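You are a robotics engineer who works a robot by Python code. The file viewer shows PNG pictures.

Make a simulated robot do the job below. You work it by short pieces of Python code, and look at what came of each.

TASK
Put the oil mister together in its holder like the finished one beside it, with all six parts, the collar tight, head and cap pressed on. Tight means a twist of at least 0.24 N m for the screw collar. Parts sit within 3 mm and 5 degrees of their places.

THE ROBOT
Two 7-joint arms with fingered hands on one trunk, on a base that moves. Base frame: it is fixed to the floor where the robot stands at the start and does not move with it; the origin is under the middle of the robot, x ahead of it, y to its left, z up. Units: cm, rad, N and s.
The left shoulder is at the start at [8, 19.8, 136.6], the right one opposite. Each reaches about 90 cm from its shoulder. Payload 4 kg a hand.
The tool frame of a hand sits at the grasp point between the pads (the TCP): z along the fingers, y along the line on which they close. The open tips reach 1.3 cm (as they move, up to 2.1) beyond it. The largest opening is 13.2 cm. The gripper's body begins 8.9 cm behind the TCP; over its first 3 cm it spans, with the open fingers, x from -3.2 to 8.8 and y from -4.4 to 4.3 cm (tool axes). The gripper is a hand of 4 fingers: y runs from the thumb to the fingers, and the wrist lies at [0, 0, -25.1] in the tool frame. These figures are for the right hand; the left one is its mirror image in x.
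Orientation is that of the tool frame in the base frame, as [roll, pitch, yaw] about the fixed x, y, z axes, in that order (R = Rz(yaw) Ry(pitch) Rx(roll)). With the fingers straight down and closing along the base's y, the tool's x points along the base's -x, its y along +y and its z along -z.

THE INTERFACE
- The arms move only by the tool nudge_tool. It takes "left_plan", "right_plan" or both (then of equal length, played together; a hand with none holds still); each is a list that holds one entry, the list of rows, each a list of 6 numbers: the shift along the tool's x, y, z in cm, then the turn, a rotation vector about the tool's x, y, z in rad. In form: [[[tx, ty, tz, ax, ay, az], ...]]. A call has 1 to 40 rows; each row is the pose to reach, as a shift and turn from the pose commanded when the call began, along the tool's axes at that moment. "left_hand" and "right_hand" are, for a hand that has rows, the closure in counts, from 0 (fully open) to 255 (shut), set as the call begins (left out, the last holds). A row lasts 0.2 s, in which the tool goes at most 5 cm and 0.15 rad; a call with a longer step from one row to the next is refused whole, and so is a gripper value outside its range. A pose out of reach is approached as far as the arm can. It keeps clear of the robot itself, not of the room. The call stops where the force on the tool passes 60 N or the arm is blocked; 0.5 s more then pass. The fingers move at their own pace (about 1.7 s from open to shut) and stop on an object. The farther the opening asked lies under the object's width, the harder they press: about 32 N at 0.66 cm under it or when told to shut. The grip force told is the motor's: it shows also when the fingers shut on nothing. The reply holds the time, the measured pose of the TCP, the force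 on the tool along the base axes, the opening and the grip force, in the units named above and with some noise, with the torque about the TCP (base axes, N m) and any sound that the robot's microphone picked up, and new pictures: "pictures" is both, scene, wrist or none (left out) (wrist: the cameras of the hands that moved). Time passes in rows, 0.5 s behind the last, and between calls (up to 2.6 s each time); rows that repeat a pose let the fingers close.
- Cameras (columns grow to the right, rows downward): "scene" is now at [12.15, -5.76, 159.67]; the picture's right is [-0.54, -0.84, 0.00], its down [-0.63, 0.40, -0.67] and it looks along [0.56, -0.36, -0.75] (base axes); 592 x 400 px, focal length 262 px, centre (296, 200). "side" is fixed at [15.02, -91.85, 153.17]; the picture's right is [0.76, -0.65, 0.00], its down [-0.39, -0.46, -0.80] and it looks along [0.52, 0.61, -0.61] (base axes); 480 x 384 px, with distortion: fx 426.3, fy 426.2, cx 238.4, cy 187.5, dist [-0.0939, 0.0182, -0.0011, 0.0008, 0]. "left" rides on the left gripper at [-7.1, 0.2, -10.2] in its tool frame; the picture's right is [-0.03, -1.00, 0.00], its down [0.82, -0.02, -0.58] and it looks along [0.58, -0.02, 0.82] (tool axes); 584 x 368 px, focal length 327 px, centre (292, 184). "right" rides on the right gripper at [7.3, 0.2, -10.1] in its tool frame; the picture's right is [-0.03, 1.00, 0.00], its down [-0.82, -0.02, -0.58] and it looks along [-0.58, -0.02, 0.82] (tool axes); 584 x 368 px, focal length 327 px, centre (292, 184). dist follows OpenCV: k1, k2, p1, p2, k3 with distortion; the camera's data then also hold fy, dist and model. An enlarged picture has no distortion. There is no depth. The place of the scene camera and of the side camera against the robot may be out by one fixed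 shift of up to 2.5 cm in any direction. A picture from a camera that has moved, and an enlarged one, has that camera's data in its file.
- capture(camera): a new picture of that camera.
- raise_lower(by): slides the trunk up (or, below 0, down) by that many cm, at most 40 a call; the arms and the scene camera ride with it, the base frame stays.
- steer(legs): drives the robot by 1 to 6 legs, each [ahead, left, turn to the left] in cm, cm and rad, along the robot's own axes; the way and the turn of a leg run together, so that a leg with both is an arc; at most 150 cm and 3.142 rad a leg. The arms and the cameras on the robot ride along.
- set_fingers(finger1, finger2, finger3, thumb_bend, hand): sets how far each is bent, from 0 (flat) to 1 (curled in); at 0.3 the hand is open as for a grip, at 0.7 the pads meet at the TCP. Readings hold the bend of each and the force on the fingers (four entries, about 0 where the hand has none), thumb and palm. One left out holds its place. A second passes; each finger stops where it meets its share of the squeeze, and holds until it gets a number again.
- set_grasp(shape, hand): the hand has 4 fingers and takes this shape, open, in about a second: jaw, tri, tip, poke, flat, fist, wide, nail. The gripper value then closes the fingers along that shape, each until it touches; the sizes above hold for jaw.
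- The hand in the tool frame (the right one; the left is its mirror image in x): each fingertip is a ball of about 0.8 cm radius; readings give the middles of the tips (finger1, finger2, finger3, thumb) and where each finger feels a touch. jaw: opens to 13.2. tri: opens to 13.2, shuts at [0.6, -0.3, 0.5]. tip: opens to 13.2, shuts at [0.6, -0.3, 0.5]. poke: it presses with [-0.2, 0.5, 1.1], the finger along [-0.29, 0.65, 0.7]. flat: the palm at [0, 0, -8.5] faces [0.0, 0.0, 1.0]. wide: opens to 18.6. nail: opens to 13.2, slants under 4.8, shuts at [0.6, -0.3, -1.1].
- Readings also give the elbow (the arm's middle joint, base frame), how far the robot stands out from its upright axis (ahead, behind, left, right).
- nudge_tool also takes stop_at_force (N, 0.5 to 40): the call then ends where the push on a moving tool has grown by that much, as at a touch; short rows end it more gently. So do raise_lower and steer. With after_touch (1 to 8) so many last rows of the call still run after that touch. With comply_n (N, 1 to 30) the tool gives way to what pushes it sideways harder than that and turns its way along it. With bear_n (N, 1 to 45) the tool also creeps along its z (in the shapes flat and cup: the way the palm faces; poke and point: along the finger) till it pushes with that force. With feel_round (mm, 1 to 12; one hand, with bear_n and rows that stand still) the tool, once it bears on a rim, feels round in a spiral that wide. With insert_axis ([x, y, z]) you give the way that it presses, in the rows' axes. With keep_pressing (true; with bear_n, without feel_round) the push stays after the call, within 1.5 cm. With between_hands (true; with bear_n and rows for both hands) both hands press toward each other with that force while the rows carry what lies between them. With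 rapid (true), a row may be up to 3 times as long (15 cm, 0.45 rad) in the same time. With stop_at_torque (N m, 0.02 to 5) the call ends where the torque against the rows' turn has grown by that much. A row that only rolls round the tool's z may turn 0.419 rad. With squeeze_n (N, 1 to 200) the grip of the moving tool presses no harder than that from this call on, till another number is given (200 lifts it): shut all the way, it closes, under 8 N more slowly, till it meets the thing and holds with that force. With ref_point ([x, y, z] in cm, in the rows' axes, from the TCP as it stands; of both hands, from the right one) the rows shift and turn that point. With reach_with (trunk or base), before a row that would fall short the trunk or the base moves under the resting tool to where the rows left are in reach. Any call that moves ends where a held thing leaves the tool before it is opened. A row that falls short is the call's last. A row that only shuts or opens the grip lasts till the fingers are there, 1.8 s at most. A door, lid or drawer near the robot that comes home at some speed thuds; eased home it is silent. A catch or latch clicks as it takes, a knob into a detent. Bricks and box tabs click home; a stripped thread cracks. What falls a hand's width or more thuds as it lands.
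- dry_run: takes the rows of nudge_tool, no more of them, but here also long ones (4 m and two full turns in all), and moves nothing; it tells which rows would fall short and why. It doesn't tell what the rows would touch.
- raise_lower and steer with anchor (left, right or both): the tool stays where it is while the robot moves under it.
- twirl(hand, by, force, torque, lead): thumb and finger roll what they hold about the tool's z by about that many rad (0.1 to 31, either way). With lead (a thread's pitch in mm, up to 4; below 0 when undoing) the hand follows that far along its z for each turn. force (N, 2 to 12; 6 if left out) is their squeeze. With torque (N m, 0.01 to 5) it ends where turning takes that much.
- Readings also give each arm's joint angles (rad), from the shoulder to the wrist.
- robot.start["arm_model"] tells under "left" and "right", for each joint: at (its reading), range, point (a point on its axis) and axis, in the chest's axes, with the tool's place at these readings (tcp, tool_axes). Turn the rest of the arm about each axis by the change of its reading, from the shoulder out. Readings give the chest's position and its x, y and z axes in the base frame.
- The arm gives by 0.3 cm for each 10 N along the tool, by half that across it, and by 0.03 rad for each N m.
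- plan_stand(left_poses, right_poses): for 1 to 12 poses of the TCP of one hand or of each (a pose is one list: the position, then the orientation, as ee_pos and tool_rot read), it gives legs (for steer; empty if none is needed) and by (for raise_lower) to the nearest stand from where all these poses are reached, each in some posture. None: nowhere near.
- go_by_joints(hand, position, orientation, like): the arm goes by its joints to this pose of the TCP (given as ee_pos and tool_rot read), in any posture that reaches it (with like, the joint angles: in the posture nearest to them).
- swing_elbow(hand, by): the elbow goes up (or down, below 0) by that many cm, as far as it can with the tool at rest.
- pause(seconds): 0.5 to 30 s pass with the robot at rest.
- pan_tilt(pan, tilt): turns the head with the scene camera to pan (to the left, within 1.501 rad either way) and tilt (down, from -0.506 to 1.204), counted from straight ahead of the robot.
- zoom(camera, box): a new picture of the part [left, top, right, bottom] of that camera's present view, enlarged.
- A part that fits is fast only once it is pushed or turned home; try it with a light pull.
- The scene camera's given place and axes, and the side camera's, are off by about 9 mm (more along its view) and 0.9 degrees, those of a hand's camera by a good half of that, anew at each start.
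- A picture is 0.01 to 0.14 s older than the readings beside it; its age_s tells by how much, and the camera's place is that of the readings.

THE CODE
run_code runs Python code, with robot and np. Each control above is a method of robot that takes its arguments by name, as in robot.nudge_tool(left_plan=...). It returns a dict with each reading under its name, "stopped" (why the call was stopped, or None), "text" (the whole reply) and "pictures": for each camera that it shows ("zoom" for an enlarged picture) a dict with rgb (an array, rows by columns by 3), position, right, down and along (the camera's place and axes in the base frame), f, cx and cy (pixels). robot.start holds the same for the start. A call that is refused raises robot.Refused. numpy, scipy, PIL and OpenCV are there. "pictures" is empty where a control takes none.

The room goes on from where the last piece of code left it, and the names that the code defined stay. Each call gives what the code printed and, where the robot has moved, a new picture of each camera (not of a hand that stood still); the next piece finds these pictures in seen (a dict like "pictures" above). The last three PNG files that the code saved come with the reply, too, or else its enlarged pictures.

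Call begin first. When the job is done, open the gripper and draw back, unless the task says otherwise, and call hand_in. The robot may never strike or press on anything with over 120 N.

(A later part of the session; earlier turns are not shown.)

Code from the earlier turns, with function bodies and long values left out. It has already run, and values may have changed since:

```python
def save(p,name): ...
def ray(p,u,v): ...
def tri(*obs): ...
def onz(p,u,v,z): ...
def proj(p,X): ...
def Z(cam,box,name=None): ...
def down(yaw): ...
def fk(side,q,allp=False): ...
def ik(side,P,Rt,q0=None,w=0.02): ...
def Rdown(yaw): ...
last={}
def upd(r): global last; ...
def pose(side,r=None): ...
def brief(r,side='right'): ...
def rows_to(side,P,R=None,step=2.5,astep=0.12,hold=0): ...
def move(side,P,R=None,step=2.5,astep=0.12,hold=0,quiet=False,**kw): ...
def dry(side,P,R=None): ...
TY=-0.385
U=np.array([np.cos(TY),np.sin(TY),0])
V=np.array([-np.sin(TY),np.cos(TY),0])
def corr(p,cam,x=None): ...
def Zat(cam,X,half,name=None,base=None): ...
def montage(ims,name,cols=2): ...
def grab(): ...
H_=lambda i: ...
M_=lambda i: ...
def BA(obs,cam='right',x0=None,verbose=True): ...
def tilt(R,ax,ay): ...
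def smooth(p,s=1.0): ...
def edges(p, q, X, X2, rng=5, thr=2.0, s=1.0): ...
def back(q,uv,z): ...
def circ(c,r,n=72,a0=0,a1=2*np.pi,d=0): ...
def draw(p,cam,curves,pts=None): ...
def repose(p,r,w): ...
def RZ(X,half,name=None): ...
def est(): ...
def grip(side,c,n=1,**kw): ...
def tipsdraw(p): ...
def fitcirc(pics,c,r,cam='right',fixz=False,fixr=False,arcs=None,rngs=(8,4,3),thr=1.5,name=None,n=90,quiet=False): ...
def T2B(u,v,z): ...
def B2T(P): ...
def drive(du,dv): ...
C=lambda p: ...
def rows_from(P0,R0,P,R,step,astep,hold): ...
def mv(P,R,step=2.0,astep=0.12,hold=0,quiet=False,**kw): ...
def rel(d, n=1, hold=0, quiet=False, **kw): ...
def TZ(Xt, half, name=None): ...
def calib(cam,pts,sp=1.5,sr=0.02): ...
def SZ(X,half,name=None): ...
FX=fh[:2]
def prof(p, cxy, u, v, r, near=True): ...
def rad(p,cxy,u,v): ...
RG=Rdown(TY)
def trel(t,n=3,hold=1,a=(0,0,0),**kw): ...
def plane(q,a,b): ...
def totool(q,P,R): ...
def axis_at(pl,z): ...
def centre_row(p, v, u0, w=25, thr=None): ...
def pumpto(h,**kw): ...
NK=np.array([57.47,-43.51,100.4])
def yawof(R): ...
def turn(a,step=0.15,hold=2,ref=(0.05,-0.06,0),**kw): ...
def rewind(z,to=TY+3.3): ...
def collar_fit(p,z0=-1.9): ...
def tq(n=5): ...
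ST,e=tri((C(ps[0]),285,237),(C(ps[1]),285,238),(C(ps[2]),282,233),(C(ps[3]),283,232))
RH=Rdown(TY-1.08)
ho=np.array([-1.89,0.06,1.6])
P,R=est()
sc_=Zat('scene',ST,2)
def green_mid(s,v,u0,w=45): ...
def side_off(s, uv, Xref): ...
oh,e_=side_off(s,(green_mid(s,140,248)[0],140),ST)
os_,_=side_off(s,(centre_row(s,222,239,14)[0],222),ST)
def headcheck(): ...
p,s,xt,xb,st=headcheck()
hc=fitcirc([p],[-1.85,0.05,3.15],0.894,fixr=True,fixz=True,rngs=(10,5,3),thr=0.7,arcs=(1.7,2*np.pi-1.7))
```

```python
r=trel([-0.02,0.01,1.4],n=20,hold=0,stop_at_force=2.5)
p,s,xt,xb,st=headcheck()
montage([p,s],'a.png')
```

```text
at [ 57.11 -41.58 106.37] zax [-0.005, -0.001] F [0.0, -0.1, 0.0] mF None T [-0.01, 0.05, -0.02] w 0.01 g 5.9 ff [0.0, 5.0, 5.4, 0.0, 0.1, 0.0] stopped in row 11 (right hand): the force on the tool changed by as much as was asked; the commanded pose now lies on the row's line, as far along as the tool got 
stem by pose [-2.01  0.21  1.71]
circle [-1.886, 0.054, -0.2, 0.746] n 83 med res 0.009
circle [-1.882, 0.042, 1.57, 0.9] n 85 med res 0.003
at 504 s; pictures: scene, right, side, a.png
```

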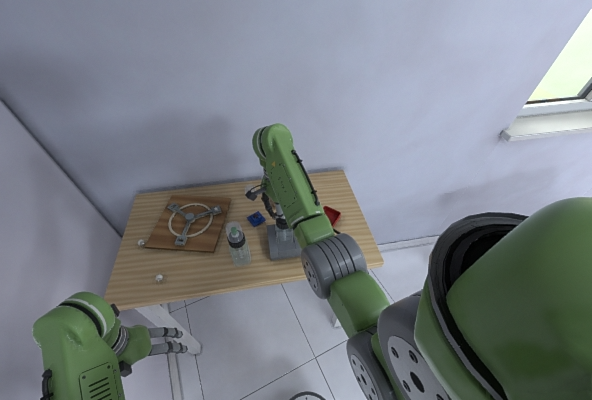

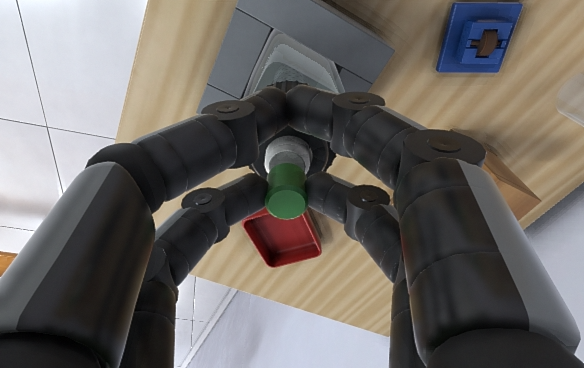

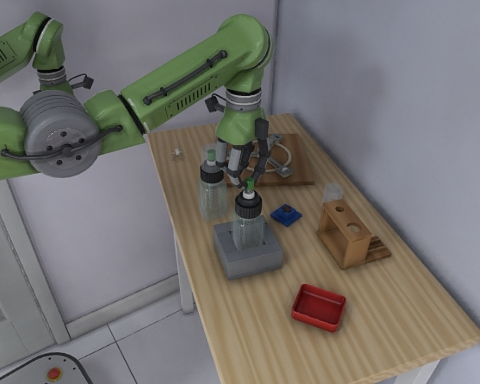

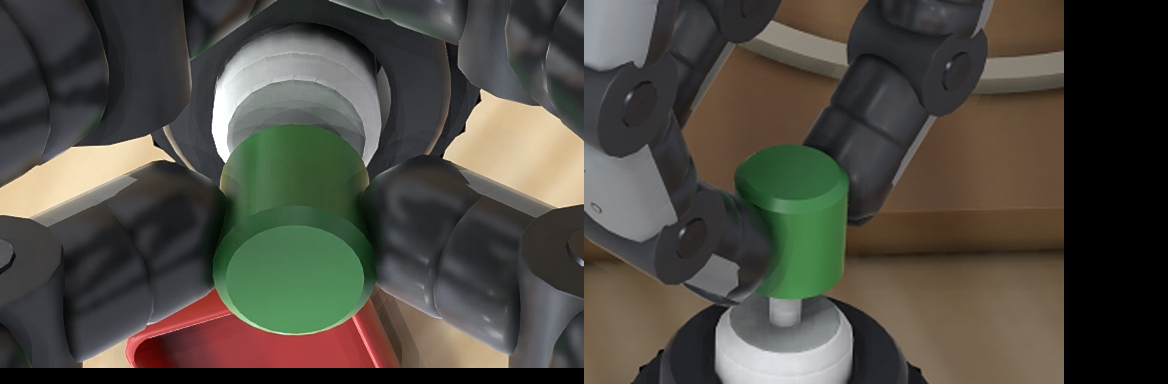

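```python
def press(n,rows=8,**kw):
    r=upd(robot.nudge_tool(right_plan=[[[0]*6]*rows],bear_n=n,**kw));P1,R1=est()
    ex=[l for l in r['text'].split('\n') if not (l.startswith(('left_','right_','time','trunk travel','robot x','stands out','chest ','head pan','right joints allow','stopped in')))]
    print('press',n,'at',P1,'F',r['right_force'],'mF',r.get('right_mean force'),'T',r['right_wrist_torque'],'g',r['right_grip_force'],'ff',r['right_finger forces'],r['stopped'],ex or '');return r
r=trel([0.02,-0.03,0],n=1,hold=3,squeeze_n=10,right_hand=255)
r=press(5,rows=10)
p,s,xt,xb,st=headcheck()
montage([p,s],'a.png')
```

```text
at [ 57.07 -41.47 106.52] zax [-0.005, -0.002] F [0.7, -0.8, -0.6] mF [0.06, -0.02, -0.2] T [0.0, 0.01, 0.0] w 0.02 g 10.0 ff [0.1, 9.0, 8.7, 0.0, 0.0, 0.0] None 
press 5 at [ 57.09 -41.58 106.1 ] F [-0.2, 0.3, 5.0] mF [0.33, 0.28, 3.36] T [-0.12, -0.02, -0.03] g 10.5 ff [0.0, 10.3, 10.5, 0.0, 0.1, 0.0] None 
stem by pose [-2.01  0.22  1.45]
circle [-1.97, 0.027, -0.2, 0.746] n 74 med res 0.005
circle [-1.978, 0.041, 1.57, 0.9] n 89 med res 0.003
at 507 s; pictures: scene, right, side, a.png
```

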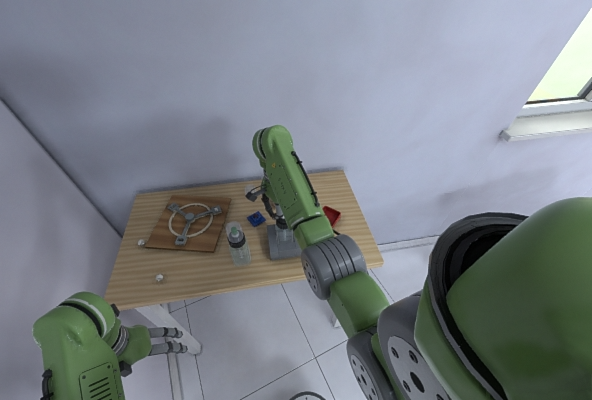

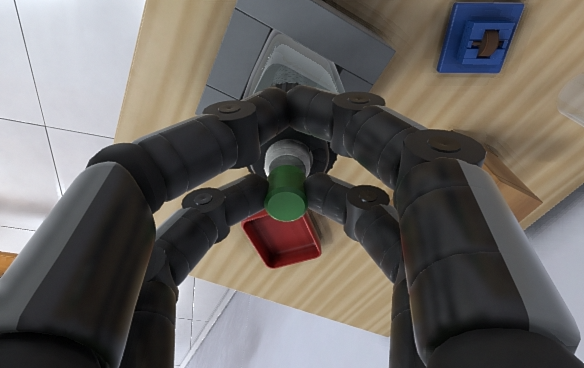

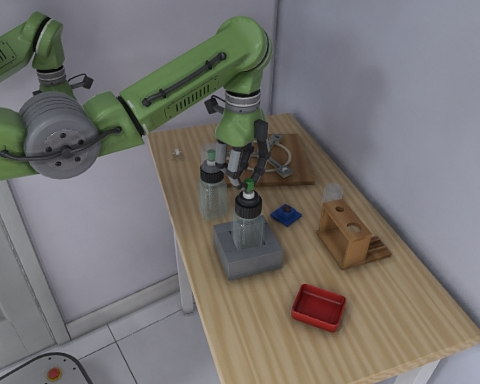

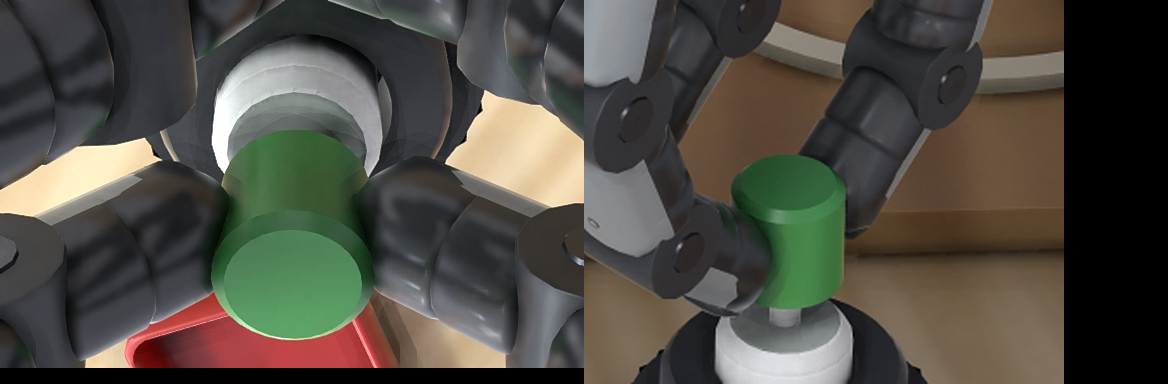

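```python
r=trel([0,0,0],n=1,hold=3,squeeze_n=16,right_hand=255)
ims=[]
for n in (9,13):
    r=press(n,rows=10)
    p,s,xt,xb,st=headcheck();ims+=[p,s]
    if r['stopped']: break
montage(ims,'a.png')
```

```text
at [ 57.08 -41.57 106.08] zax [-0.002, -0.005] F [-0.5, 0.7, 4.5] mF [-0.13, 0.68, 4.31] T [-0.05, -0.01, 0.03] w 0.03 g 15.5 ff [0.0, 15.4, 15.4, 0.0, 0.1, 0.0] None 
press 9 at [ 57.06 -41.57 105.49] F [-1.2, 0.7, 5.8] mF [-0.51, 0.2, 6.46] T [-0.1, 0.0, -0.02] g 15.6 ff [0.1, 15.5, 16.5, 0.0, 0.0, 0.1] None ['heard: snap']
stem by pose [-2.02  0.25  0.84]
circle [-2.011, 0.015, -0.2, 0.746] n 72 med res 0.006
circle [-2.064, 0.026, 1.57, 0.9] n 86 med res 0.003
press 13 at [ 57.16 -41.36 105.34] F [-2.1, 1.0, 12.6] mF [-1.93, 0.65, 11.52] T [-0.3, -0.02, -0.04] g 15.7 ff [0.1, 16.5, 18.7, 0.0, 0.0, 0.0] None 
stem by pose [-2.22  0.12  0.71]
circle [-1.854, 0.04, -0.2, 0.746] n 55 med res 0.013
circle [-1.954, 0.07, 1.57, 0.9] n 66 med res 0.016
at 512 s; pictures: scene, right, side, a.png
```

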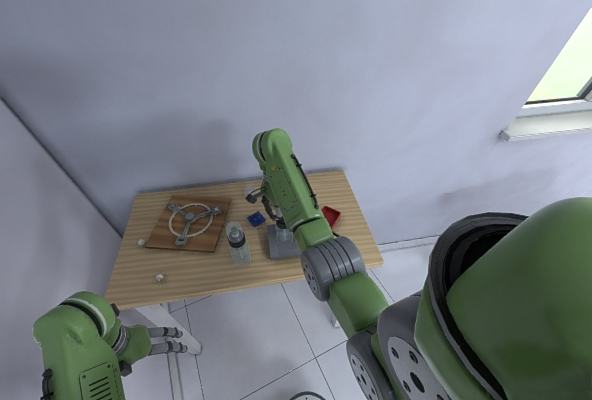

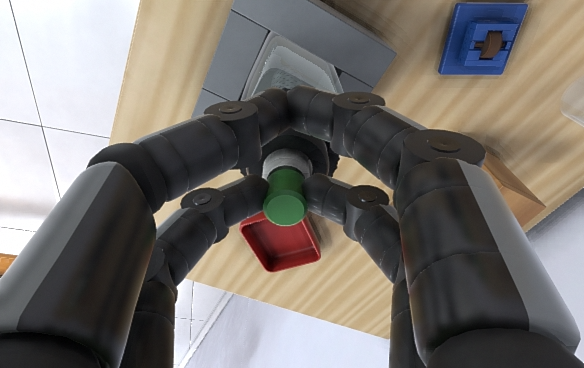

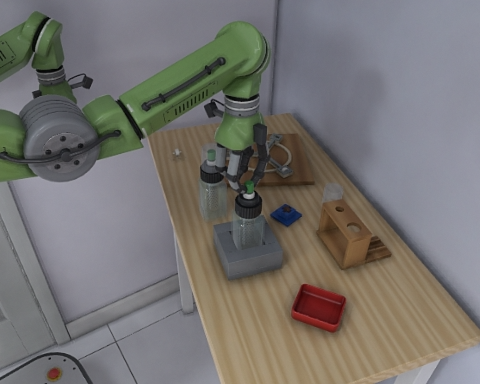

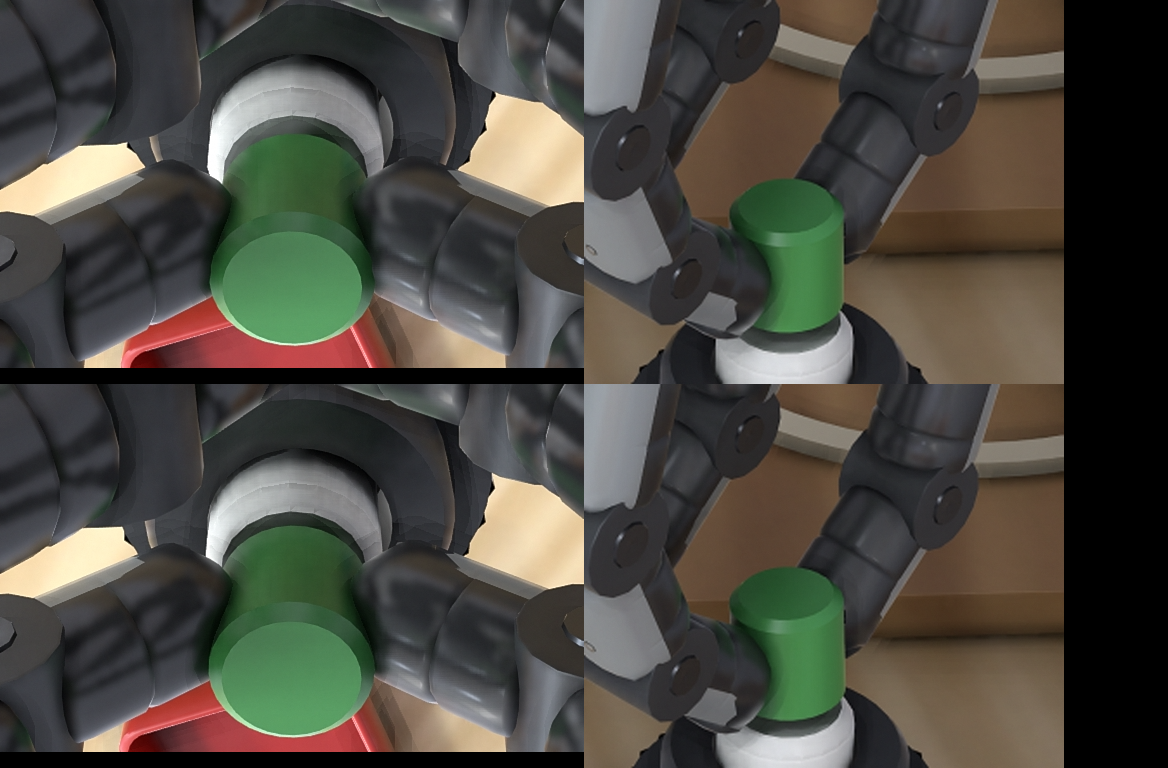

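```python
r=trel([0,0,-0.3],n=2)
r=grip('right',175,n=5)
r=trel([0,0,-5],n=6)
ps=[]
for yaw in (TY-1.08,TY,TY+1.5):
    mv(NK+[0,0,11.5],Rdown(yaw),quiet=True);ps.append(RZ(NK+[0,0,4],2.6))
mv(T2B(68,-14,112),Rdown(TY+0.5),quiet=True)
mv(T2B(68,-28,112),RG,quiet=True)
hm=fitcirc(ps,[57.52,-43.55,105.45],0.746,rngs=(12,5,3),thr=0.7)
s=Z('side',[190,140,275,225]);s['cam']='side';save(s,'b.png')
montage([draw(p,'right',[circ(hm[:3],hm[3])]) for p in ps],'a.png')
```

```text
at [ 57.19 -41.54 105.32] zax [0.0, -0.009] F [-0.6, 0.5, 8.9] mF None T [-0.16, -0.03, 0.01] w 0.1 g 15.6 ff [0.0, 16.7, 16.9, 0.0, 0.0, 0.0] None 
right P [ 57.16 -41.74 105.85] yaw -1.459 zax [0.0, -0.009, -1.0] F [-0.2, 0.5, 0.3] T [0.0, -0.05, -0.01] w 4.14 g 0.0 stop None
    ["right joints allow a turn about the tool's z of: [1.396, -5.061]"]
   tips [[1.79, 2.91, 0.55], [-1.76, 2.85, 0.54], [-1.75, -2.92, 0.54], [1.83, -2.89, 0.44]] ff [0.0, 0.1, 0.0, 0.0, 0.1, 0.0]
at [ 57.01 -41.57 109.86] zax [0.001, -0.008] F [0.8, 0.0, 0.7] mF None T [0.01, 0.0, 0.03] w 4.14 g 0.1 ff [0.0, 0.1, 0.1, 0.0, 0.0, 0.0] None 
circle [57.497, -43.577, 105.533, 0.835] n 187 med res 0.014
at 530 s; pictures: scene, right, left, side, b.png, a.png
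```

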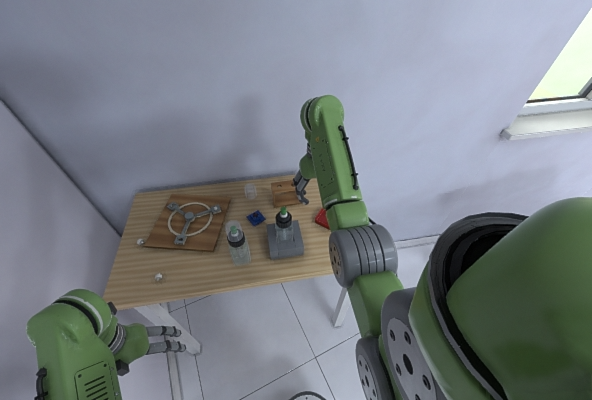

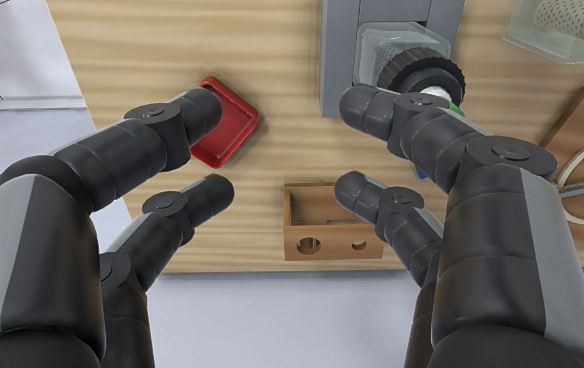

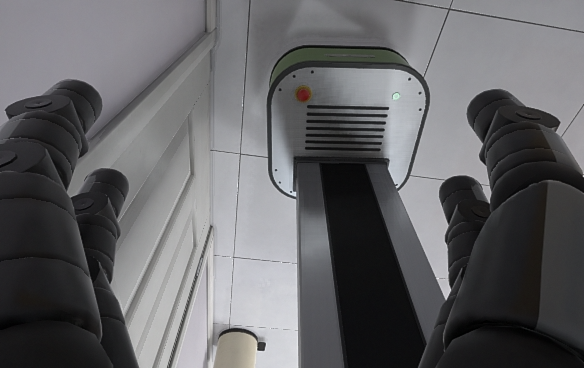

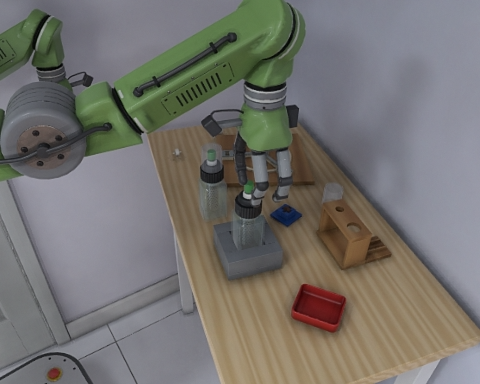

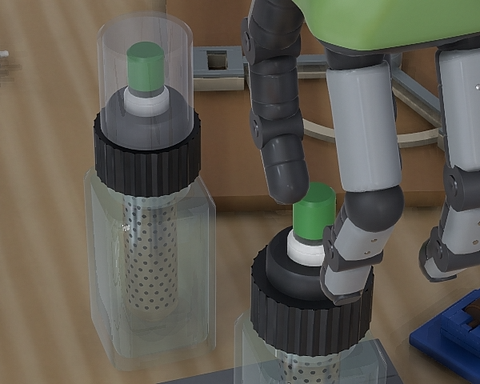

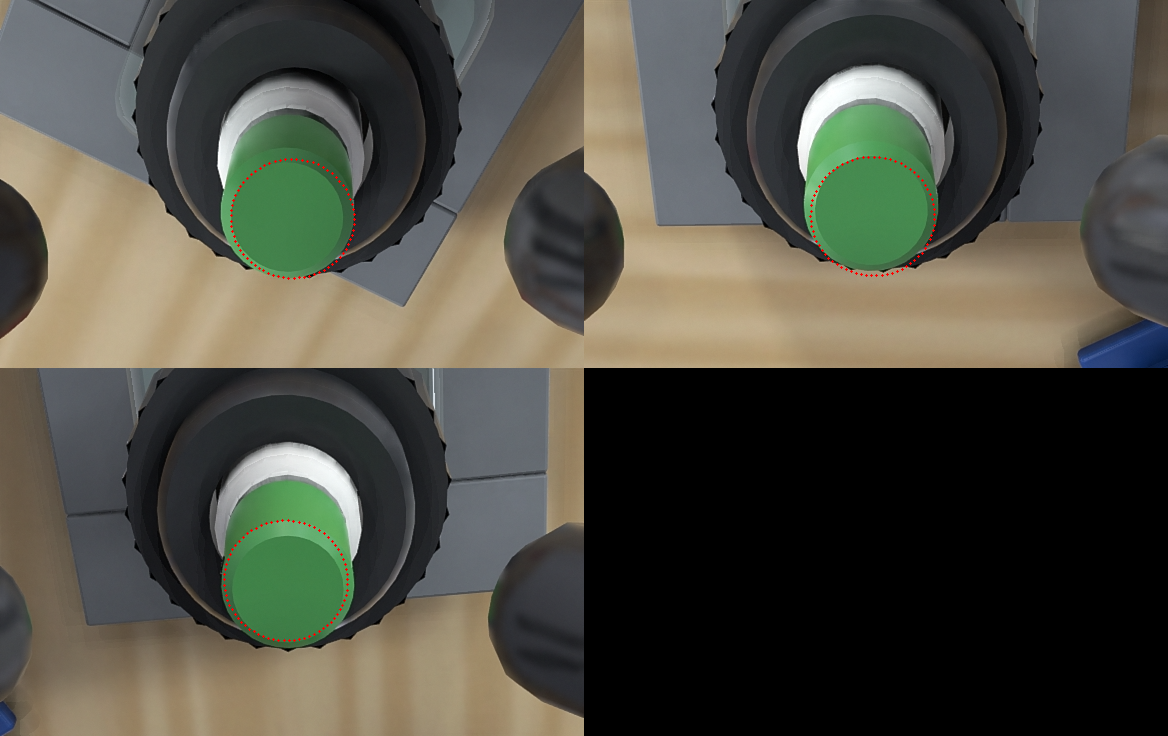

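```python
r=drive(24,0)
s=Z('side',[190,140,275,225]);s['cam']='side';save(s,'b.png')
CP=np.array([85.2,-43.8,90.9])
cpv=[]
for (du,dv,z,yaw) in [(-6,0,102,TY),(-1,-4,102,TY+1.4),(-1,3,102,TY-1.2)]:
    if yaw<TY: mv(CP+du*U+[0,0,z+2-CP[2]],RG,quiet=True)
    if du==-6: mv(CP+du*U+[0,0,110-CP[2]],RG,quiet=True)
    mv(CP+du*U+dv*V+[0,0,z-CP[2]],Rdown(yaw));cpv.append(RZ(CP-[0,0,2.2],4.2));print(last['right_elbow'])
montage(cpv+[SZ(CP-[0,0,2],3)],'a.png')
```

```text
right P [ 74.48 -61.15 111.83] yaw -0.392 zax [0.004, 0.002, -1.0] F [-0.6, -0.7, -1.0] T [0.03, -0.03, 0.0] w 4.14 g 0.1 stop None
[22.23, -23.68, -0.007] [ 29.5 -13.6   0. ] [22.75, -23.75, 142.86]
at [ 79.85 -41.56 101.93] err [ 0.22 -0.02 -0.07] rerr [-0.001, -0.002, 0.001] F [-0.5, 0.1, 0.7] T [-0.03, -0.01, -0.02] w 4.14 g 0.0 None 
[48.88, -42.58, 122.1]
at [ 82.75 -47.26 102.01] err [-0.02 -0.13  0.01] rerr [0.004, 0.001, -0.003] F [-0.1, -0.3, 0.8] T [0.03, 0.0, 0.02] w 4.14 g 0.0 None 
[51.98, -44.97, 125.85]
at [ 85.28 -40.67 101.94] err [-0.12 -0.03 -0.06] rerr [0.006, 0.0, -0.002] F [-1.1, 0.5, -0.4] T [-0.03, 0.0, -0.01] w 4.14 g 0.1 None 
[54.65, -42.31, 123.13]
at 546 s; pictures: scene, right, left, side, b.png, a.png
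```

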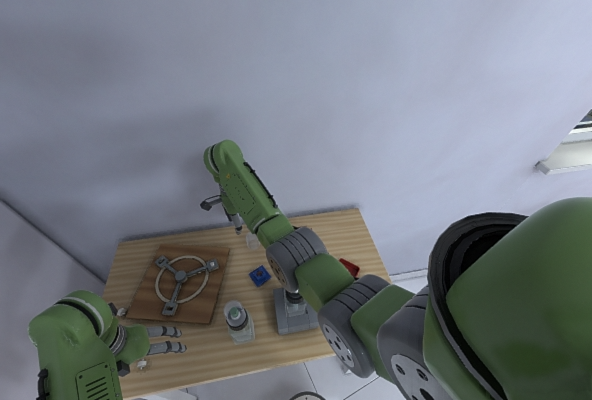

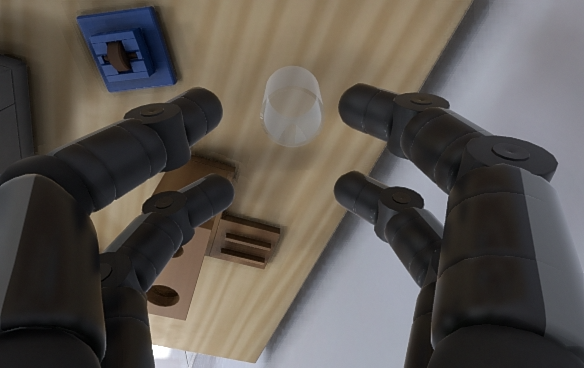

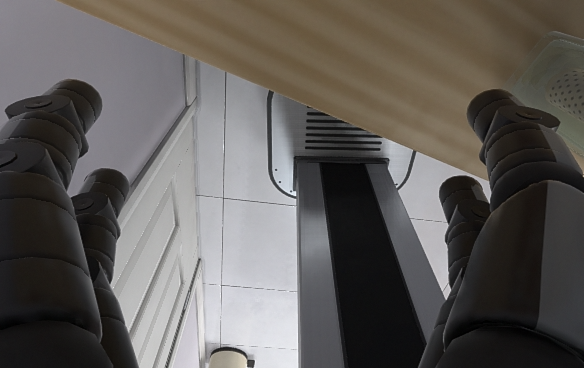

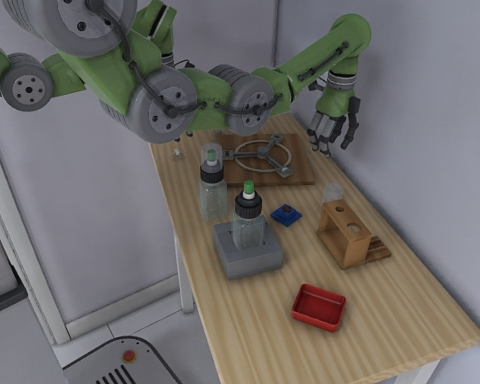

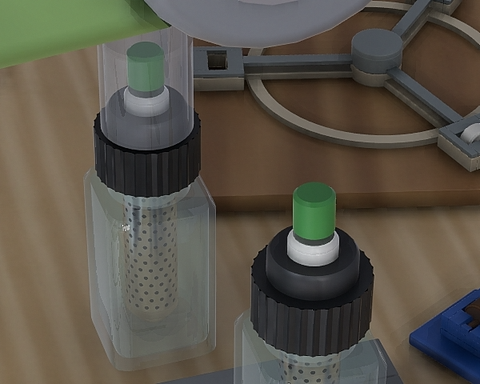

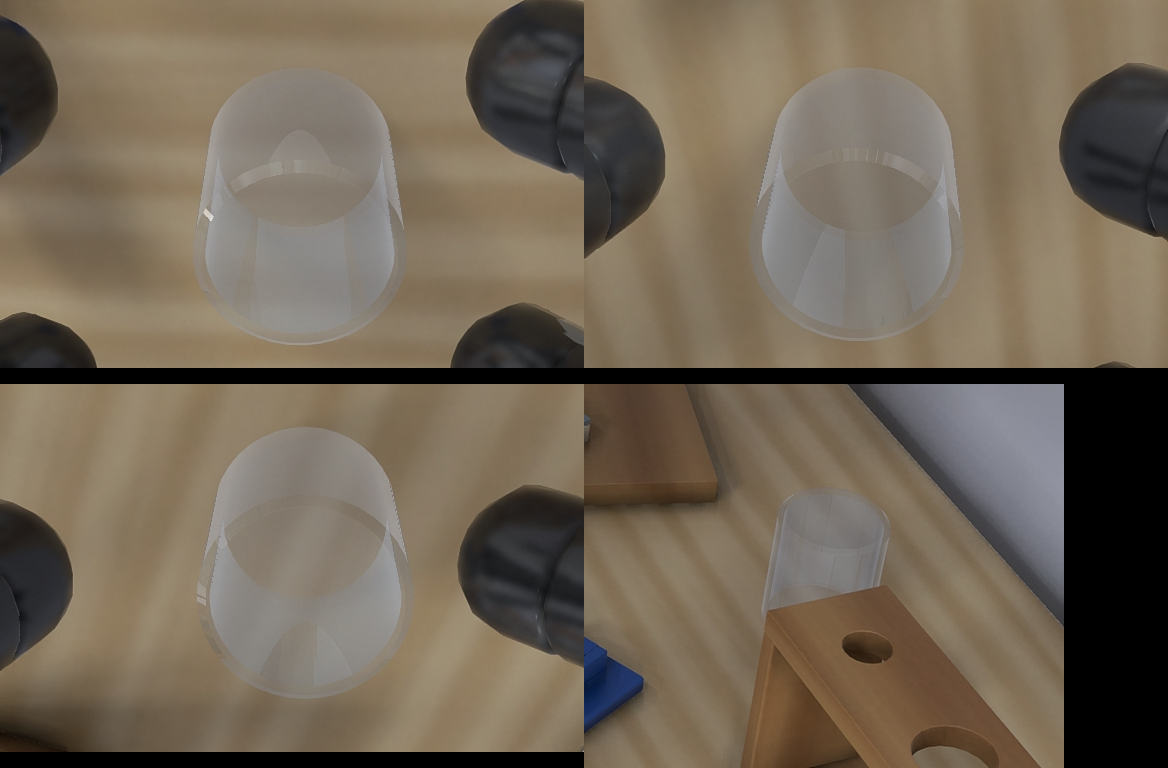

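```python
MX=np.array([57.52,-43.5])
def cmp(s):
    pass
m=[prof(s,MX,314,183,0.75,False),prof(s,MX,314,240,0.9),prof(s,MX,313,266,1.1),prof(s,MX,312,306,2.6),prof(s,MX,311,356,2.6)]
f_=[prof(s,FX,145,42,0.75,False),prof(s,FX,146,92,0.9),prof(s,FX,146,116,1.1),prof(s,FX,147,153,2.6),prof(s,FX,148,198,2.6)]
print(np.array(m),np.array(f_),np.array(m)-np.array(f_))
c,e=tri((C(cpv[0]),300,254),(C(cpv[1]),273,244),(C(cpv[2]),305,214));print(c,e)
cb=fitcirc(cpv,np.r_[c[:2],86.0],2.22,rngs=(10,5,3),arcs=(1.8,2*np.pi-1.8),thr=0.6)
ctp=fitcirc(cpv,np.r_[cb[:2],90.7],2.2,rngs=(10,5,3),arcs=(-1.4,1.4),thr=0.6)
montage([draw(p,'right',[circ(cb[:3],cb[3]),circ(ctp[:3],ctp[3])]) for p in cpv],'a.png')
```

```text
[105.49 103.73 102.51 101.56  98.81] [103.98 102.19 100.94  99.8   97.13] [1.5  1.55 1.57 1.76 1.68]
[ 85.66 -43.72  90.86] [0.08, 0.08, 0.15]
circle [85.718, -43.732, 86.044, 2.263] n 231 med res 0.015
circle [85.672, -43.824, 91.184, 2.009] n 197 med res 0.009
at 546 s; pictures: a.png
```

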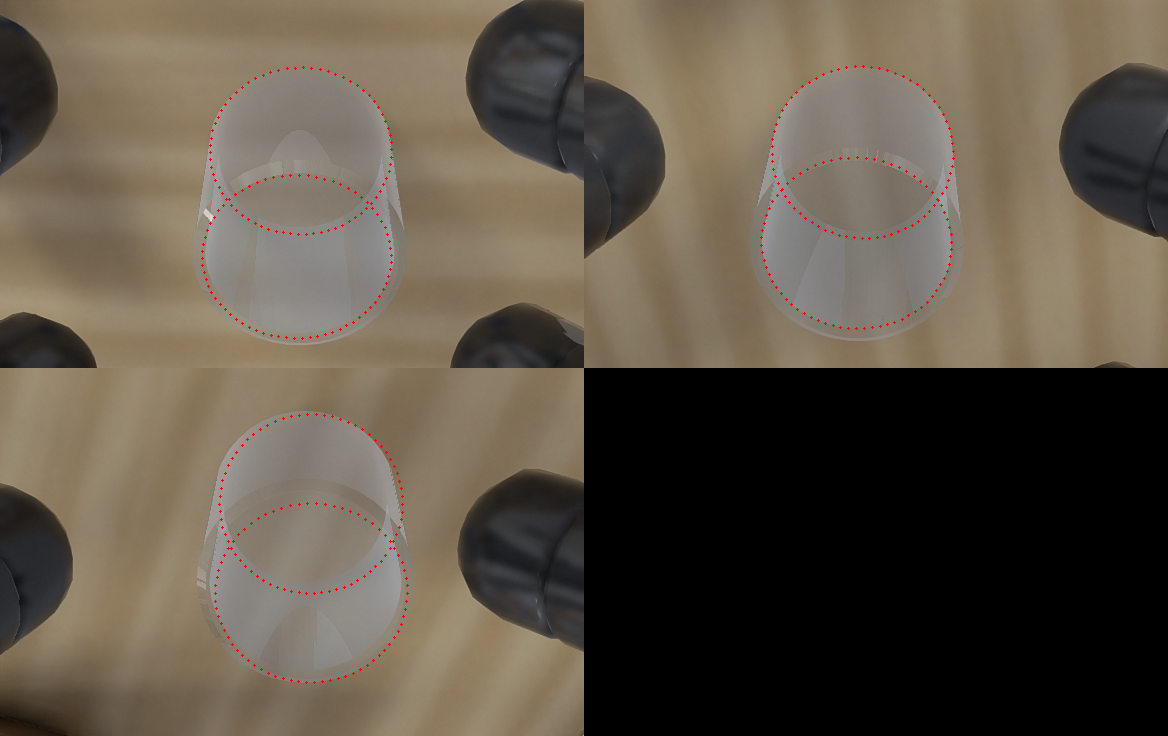

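```python
CP=np.array([85.69,-43.73,86.03])
mv(CP+[0,0,13],RG,right_hand=150)
dry('right',CP+[0,0,3.8],RG)
mv(CP+[0,0,7.5],RG,step=1,stop_at_force=3)
P,R=est();ct=R.T@(CP-P);print(ct,last['right_elbow'],last['right_fingertips'])
p=TZ([0,0,5],4);cb=fitcirc([p],ct,2.255,fixr=True,fixz=True,rngs=(12,5,3),arcs=(1.8,2*np.pi-1.8),thr=0.6)
a=draw(p,'right',[circ(cb[:3],cb[3]),circ(cb[:3]-[0,0,4.85],cb[3])])
r=trel([cb[0],cb[1],ct[2]-3.8],n=8,stop_at_force=3)
p=TZ([0,0,1.2],4);cb=fitcirc([p],[0,0,3.8],2.255,fixr=True,fixz=True,rngs=(12,5,3),arcs=(1.8,2*np.pi-1.8),thr=0.6)
print(last['right_elbow'])
montage([a,draw(p,'right',[circ(cb[:3],cb[3]),circ(cb[:3]-[0,0,4.85],cb[3])])],'a.png')
```

```text
at [ 85.69 -43.74  98.98] err [-0.   -0.01 -0.05] rerr [0.0, -0.001, 0.006] F [0.1, 0.3, 0.2] T [-0.01, -0.03, 0.0] w 5.4 g 0.0 None 
every row is in reach
right fingertips at the last pose, as now bent (base frame): [[85.3, -39.9, 89.3], [88.6, -41.3, 89.3], [86.0, -47.8, 89.4], [82.7, -46.4, 89.4]]
at [ 85.72 -43.82  93.73] err [ 0.03 -0.09  0.2 ] rerr [0.0, 0.001, -0.004] F [0.5, 0.6, 0.2] T [-0.03, 0.01, -0.04] w 5.4 g 0.1 None 
[0.05 0.08 7.7 ] [55.13, -43.72, 122.57] [[1.84, 3.47, 0.56], [-1.83, 3.54, 0.48], [-1.79, -3.46, 0.44], [1.77, -3.51, 0.53]]
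circle [0.163, 0.003, 7.699, 2.255] n 90 med res 0.006
at [ 85.71 -43.82  89.7 ] zax [-0.002, -0.001] F [0.5, -0.6, 0.0] mF None T [0.02, 0.0, -0.01] w 5.4 g 0.1 ff [0.1, 0.0, 0.1, 0.0, 0.0, 0.1] None 
circle [0.098, 0.003, 3.8, 2.255] n 90 med res 0.006
[55.58, -43.51, 122.47]
at 553 s; pictures: scene, right, side, a.png
```

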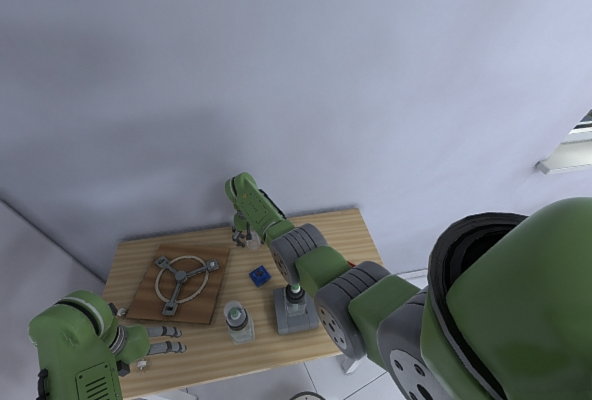

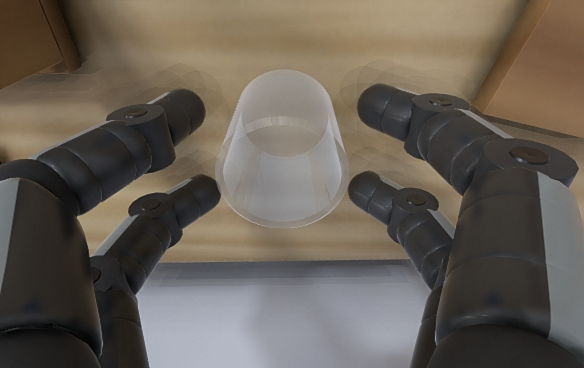

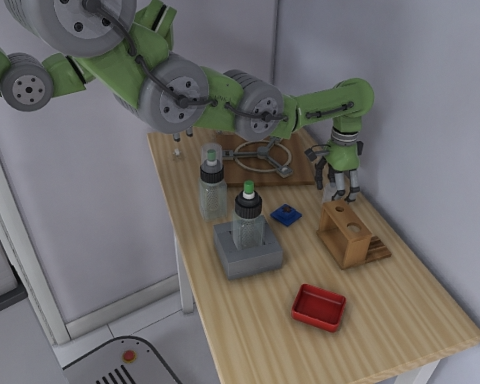

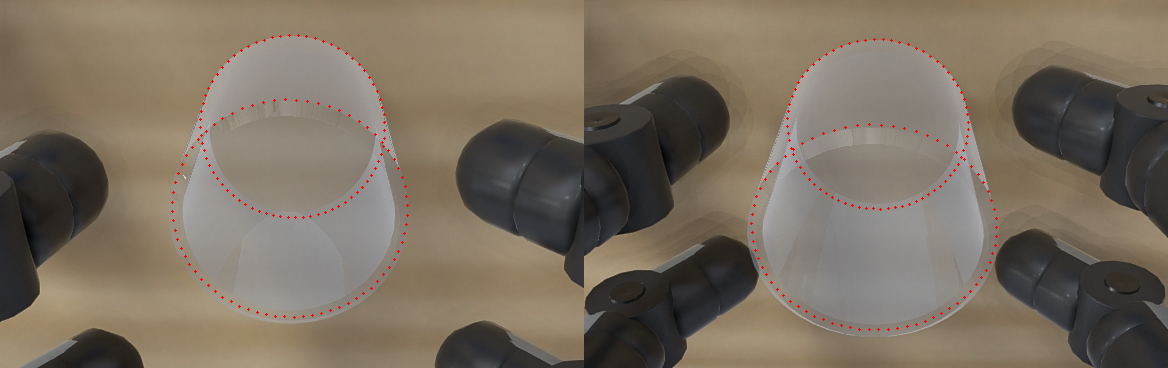

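```python
r=trel([0.05,0,0],n=1)
r=grip('right',255,n=8,squeeze_n=8);print(r.get('right_touch'))
r=trel([0,0,-3],n=5)
def capfit(z0=3.75):
    p=TZ([0,0,1.2],4)
    cb=fitcirc([p],[0,0,z0],2.255,fixr=True,rngs=(10,5,3),arcs=(1.8,2*np.pi-1.8),thr=0.6)
    cb=fitcirc([p],[cb[0],cb[1],z0],2.255,fixr=True,fixz=True,rngs=(10,5,3),arcs=(1.8,2*np.pi-1.8),thr=0.6)
    ctp=fitcirc([p],cb[:3]-[0,0,5.1],2.05,fixz=True,rngs=(8,4,3),arcs=(-1.2,1.2),thr=0.6)
    return p,cb,ctp
p,cb,ctp=capfit();a=draw(p,'right',[circ(cb[:3],cb[3]),circ(ctp[:3],ctp[3])])
mv(np.r_[CP[:2],103],RG,step=1.5)
mv(T2B(93,-14,112.5),RG,step=1.5)
r=drive(-24,0)
MXC=np.array([57.51,-43.47,101.45])
mv(MXC+[0,0,10.5],RG,step=1.2)
p,cb,ctp=capfit()
P,R=est();mt=R.T@(MXC-P);print(mt)
q=TZ([0,0,8],4.2)
montage([a,draw(p,'right',[circ(cb[:3],cb[3]),circ(ctp[:3],ctp[3])]),draw(q,'right',[circ(mt,2.55),circ(mt+[0,0,2.55],2.58)]),SZ(MXC+[0,0,6],6)],'a.png')
```

```text
at [ 85.57 -43.81  89.78] zax [-0.002, -0.0] F [0.3, 0.1, 0.2] mF None T [0.01, 0.0, 0.0] w 5.4 g 0.0 ff [0.0, 0.0, 0.0, 0.0, 0.0, 0.0] None 
right P [ 85.49 -43.83  89.75] yaw -0.390 zax [-0.003, -0.002, -1.0] F [-0.5, 0.5, -0.5] T [0.01, 0.0, -0.01] w 2.75 g 7.6 stop None
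    ["right joints allow a turn about the tool's z of: [1.571, -4.538]"]
   tips [[1.81, 2.12, 0.45], [-1.82, 2.23, 0.48], [-1.87, -2.13, 0.46], [1.88, -2.03, 0.48]] ff [6.1, 6.5, 5.8, 0.1, 6.1, 0.0]
[[1.51, 1.65, 0.49], [-1.44, 1.73, 0.5], [-1.48, -1.68, 0.47], [1.53, -1.72, 0.47]]
at [ 85.57 -43.79  92.75] zax [0.0, 0.0] F [0.0, -0.5, -0.1] mF None T [-0.01, -0.01, -0.01] w 2.75 g 8.2 ff [6.4, 6.6, 5.9, 0.0, 6.1, 0.1] None 
circle [0.112, -0.011, 3.458, 2.255] n 74 med res 0.003
circle [0.035, -0.025, 3.75, 2.255] n 73 med res 0.006
circle [0.05, -0.032, -1.35, 2.273] n 87 med res 0.006
at [ 85.69 -43.76 103.08] err [ 0.   -0.03  0.08] rerr [-0.0, -0.001, -0.004] F [-0.2, 0.7, -0.4] T [0.03, -0.01, 0.0] w 2.72 g 7.6 None 
at [ 80.85 -47.79 112.43] err [-0.08  0.12 -0.07] rerr [0.002, 0.001, 0.005] F [0.8, -0.4, 0.4] T [-0.01, 0.02, 0.02] w 2.75 g 7.9 None 
right P [ 58.74 -38.41 112.48] yaw -0.374 zax [0.003, -0.004, -1.0] F [0.5, -0.2, 1.0] T [-0.02, 0.04, -0.01] w 2.75 g 8.4 stop None
[-0.01, -14.57, 0.003] [  5.46 -13.51   0.  ] [0.21, -14.49, 143.21]
at [ 57.79 -43.43 112.08] err [0.28 0.04 0.13] rerr [-0.002, -0.0, 0.002] F [0.2, 0.2, -1.0] T [-0.01, -0.02, -0.02] w 2.62 g 8.2 None 
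circle [-0.017, -0.03, 3.864, 2.255] n 72 med res 0.009
circle [0.013, -0.026, 3.75, 2.255] n 69 med res 0.008
circle [0.031, -0.04, -1.35, 2.258] n 84 med res 0.002
[ 0.26 -0.12 10.63]
at 566 s; pictures: scene, right, left, side, a.png
```

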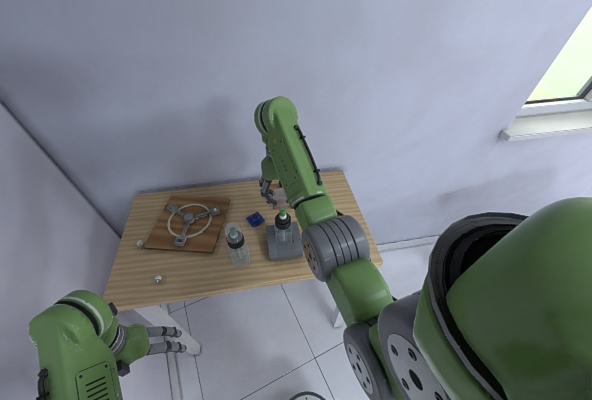

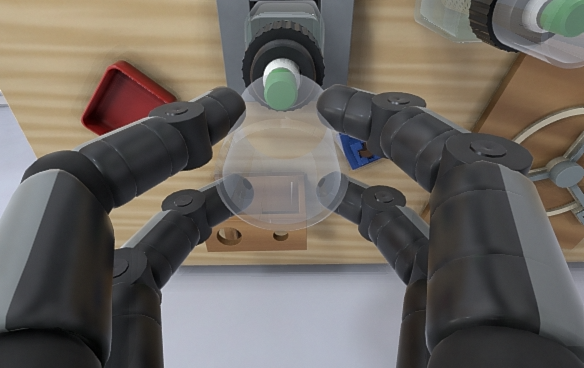

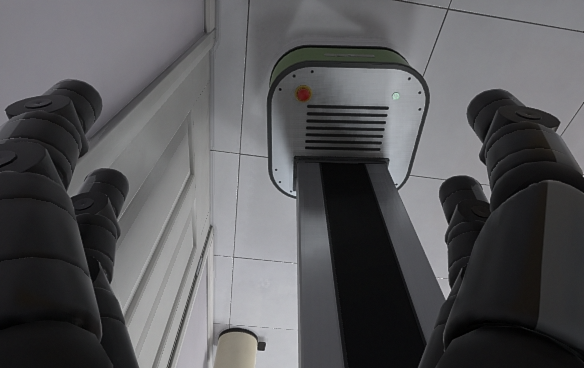

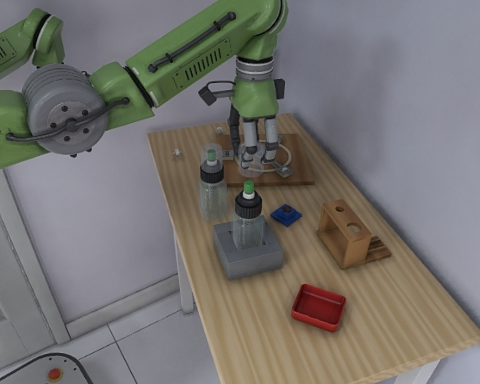

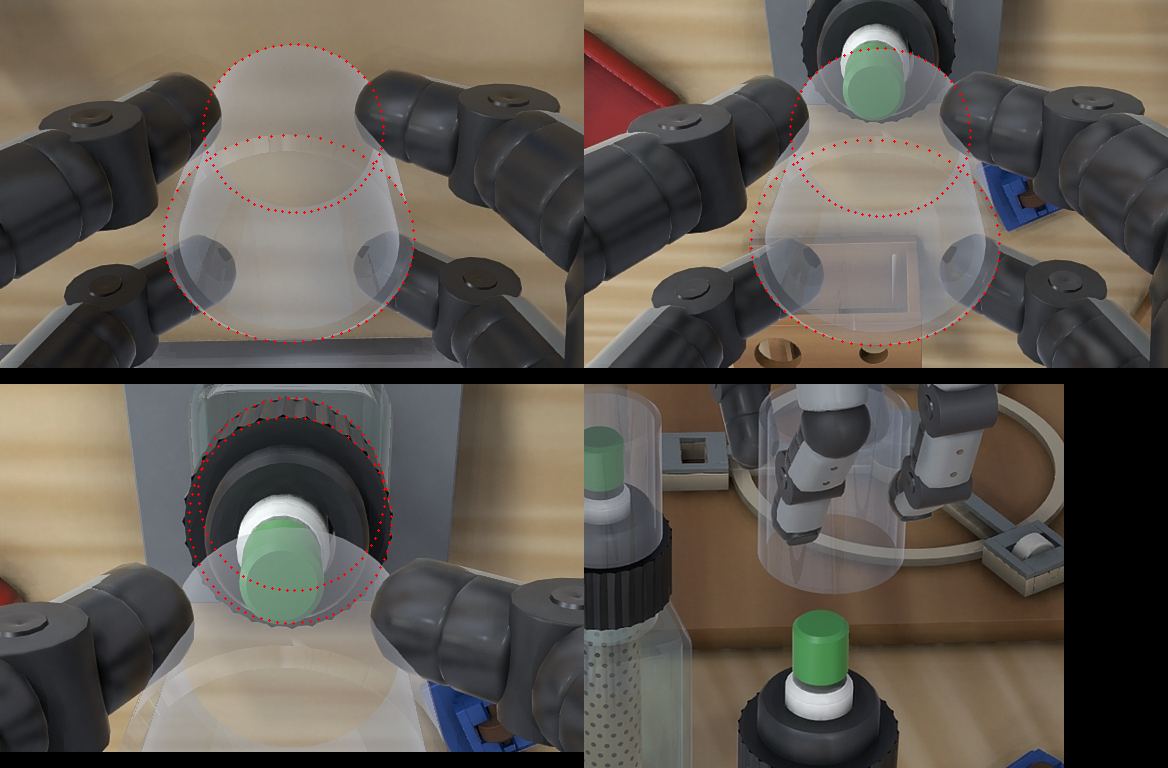

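```python
r=trel([0.24,-0.1,0.5],n=2)
r=trel([0,0,4.75],n=10,stop_at_force=2.5)
P,R=est();mt=R.T@(MXC-P);print(mt)
q=TZ([0.3,0,4.5],3.4)
cb=fitcirc([q],[0.01,-0.03,3.75],2.255,fixr=True,fixz=True,rngs=(5,4,3),arcs=(2.0,2*np.pi-2.0),thr=0.6)
c1=fitcirc([q],mt+[0,0,2.6],2.58,fixr=True,fixz=True,rngs=(8,4,3),arcs=(2.2,2*np.pi-2.2))
c2=fitcirc([q],mt,2.58,fixr=True,fixz=True,rngs=(8,4,3),arcs=(1.3,2*np.pi-1.3))
s=Z('side',[226,170,276,222])
montage([draw(q,'right',[circ(cb[:3],cb[3]),circ(c1[:3],2.58),circ(c2[:3],2.58)]),q,s],'a.png')
```

```text
at [ 57.47 -43.45 111.56] zax [0.001, -0.001] F [1.1, -0.4, 0.0] mF None T [0.01, 0.0, -0.04] w 2.69 g 8.3 ff [7.8, 8.4, 8.5, 0.0, 8.7, 0.0] None 
at [ 57.51 -43.46 106.96] zax [0.001, -0.001] F [0.3, 0.0, 0.0] mF None T [0.0, 0.01, 0.0] w 2.69 g 8.1 ff [7.9, 8.5, 8.4, 0.0, 8.7, 0.0] None 
[ 0.   -0.01  5.51]
circle [0.014, -0.033, 3.75, 2.255] n 82 med res 0.004
circle [-0.002, -0.092, 8.106, 2.58] n 90 med res 0.015
circle [-0.007, -0.115, 5.506, 2.58] n 60 med res 0.016
at 570 s; pictures: scene, right, side, a.png
```

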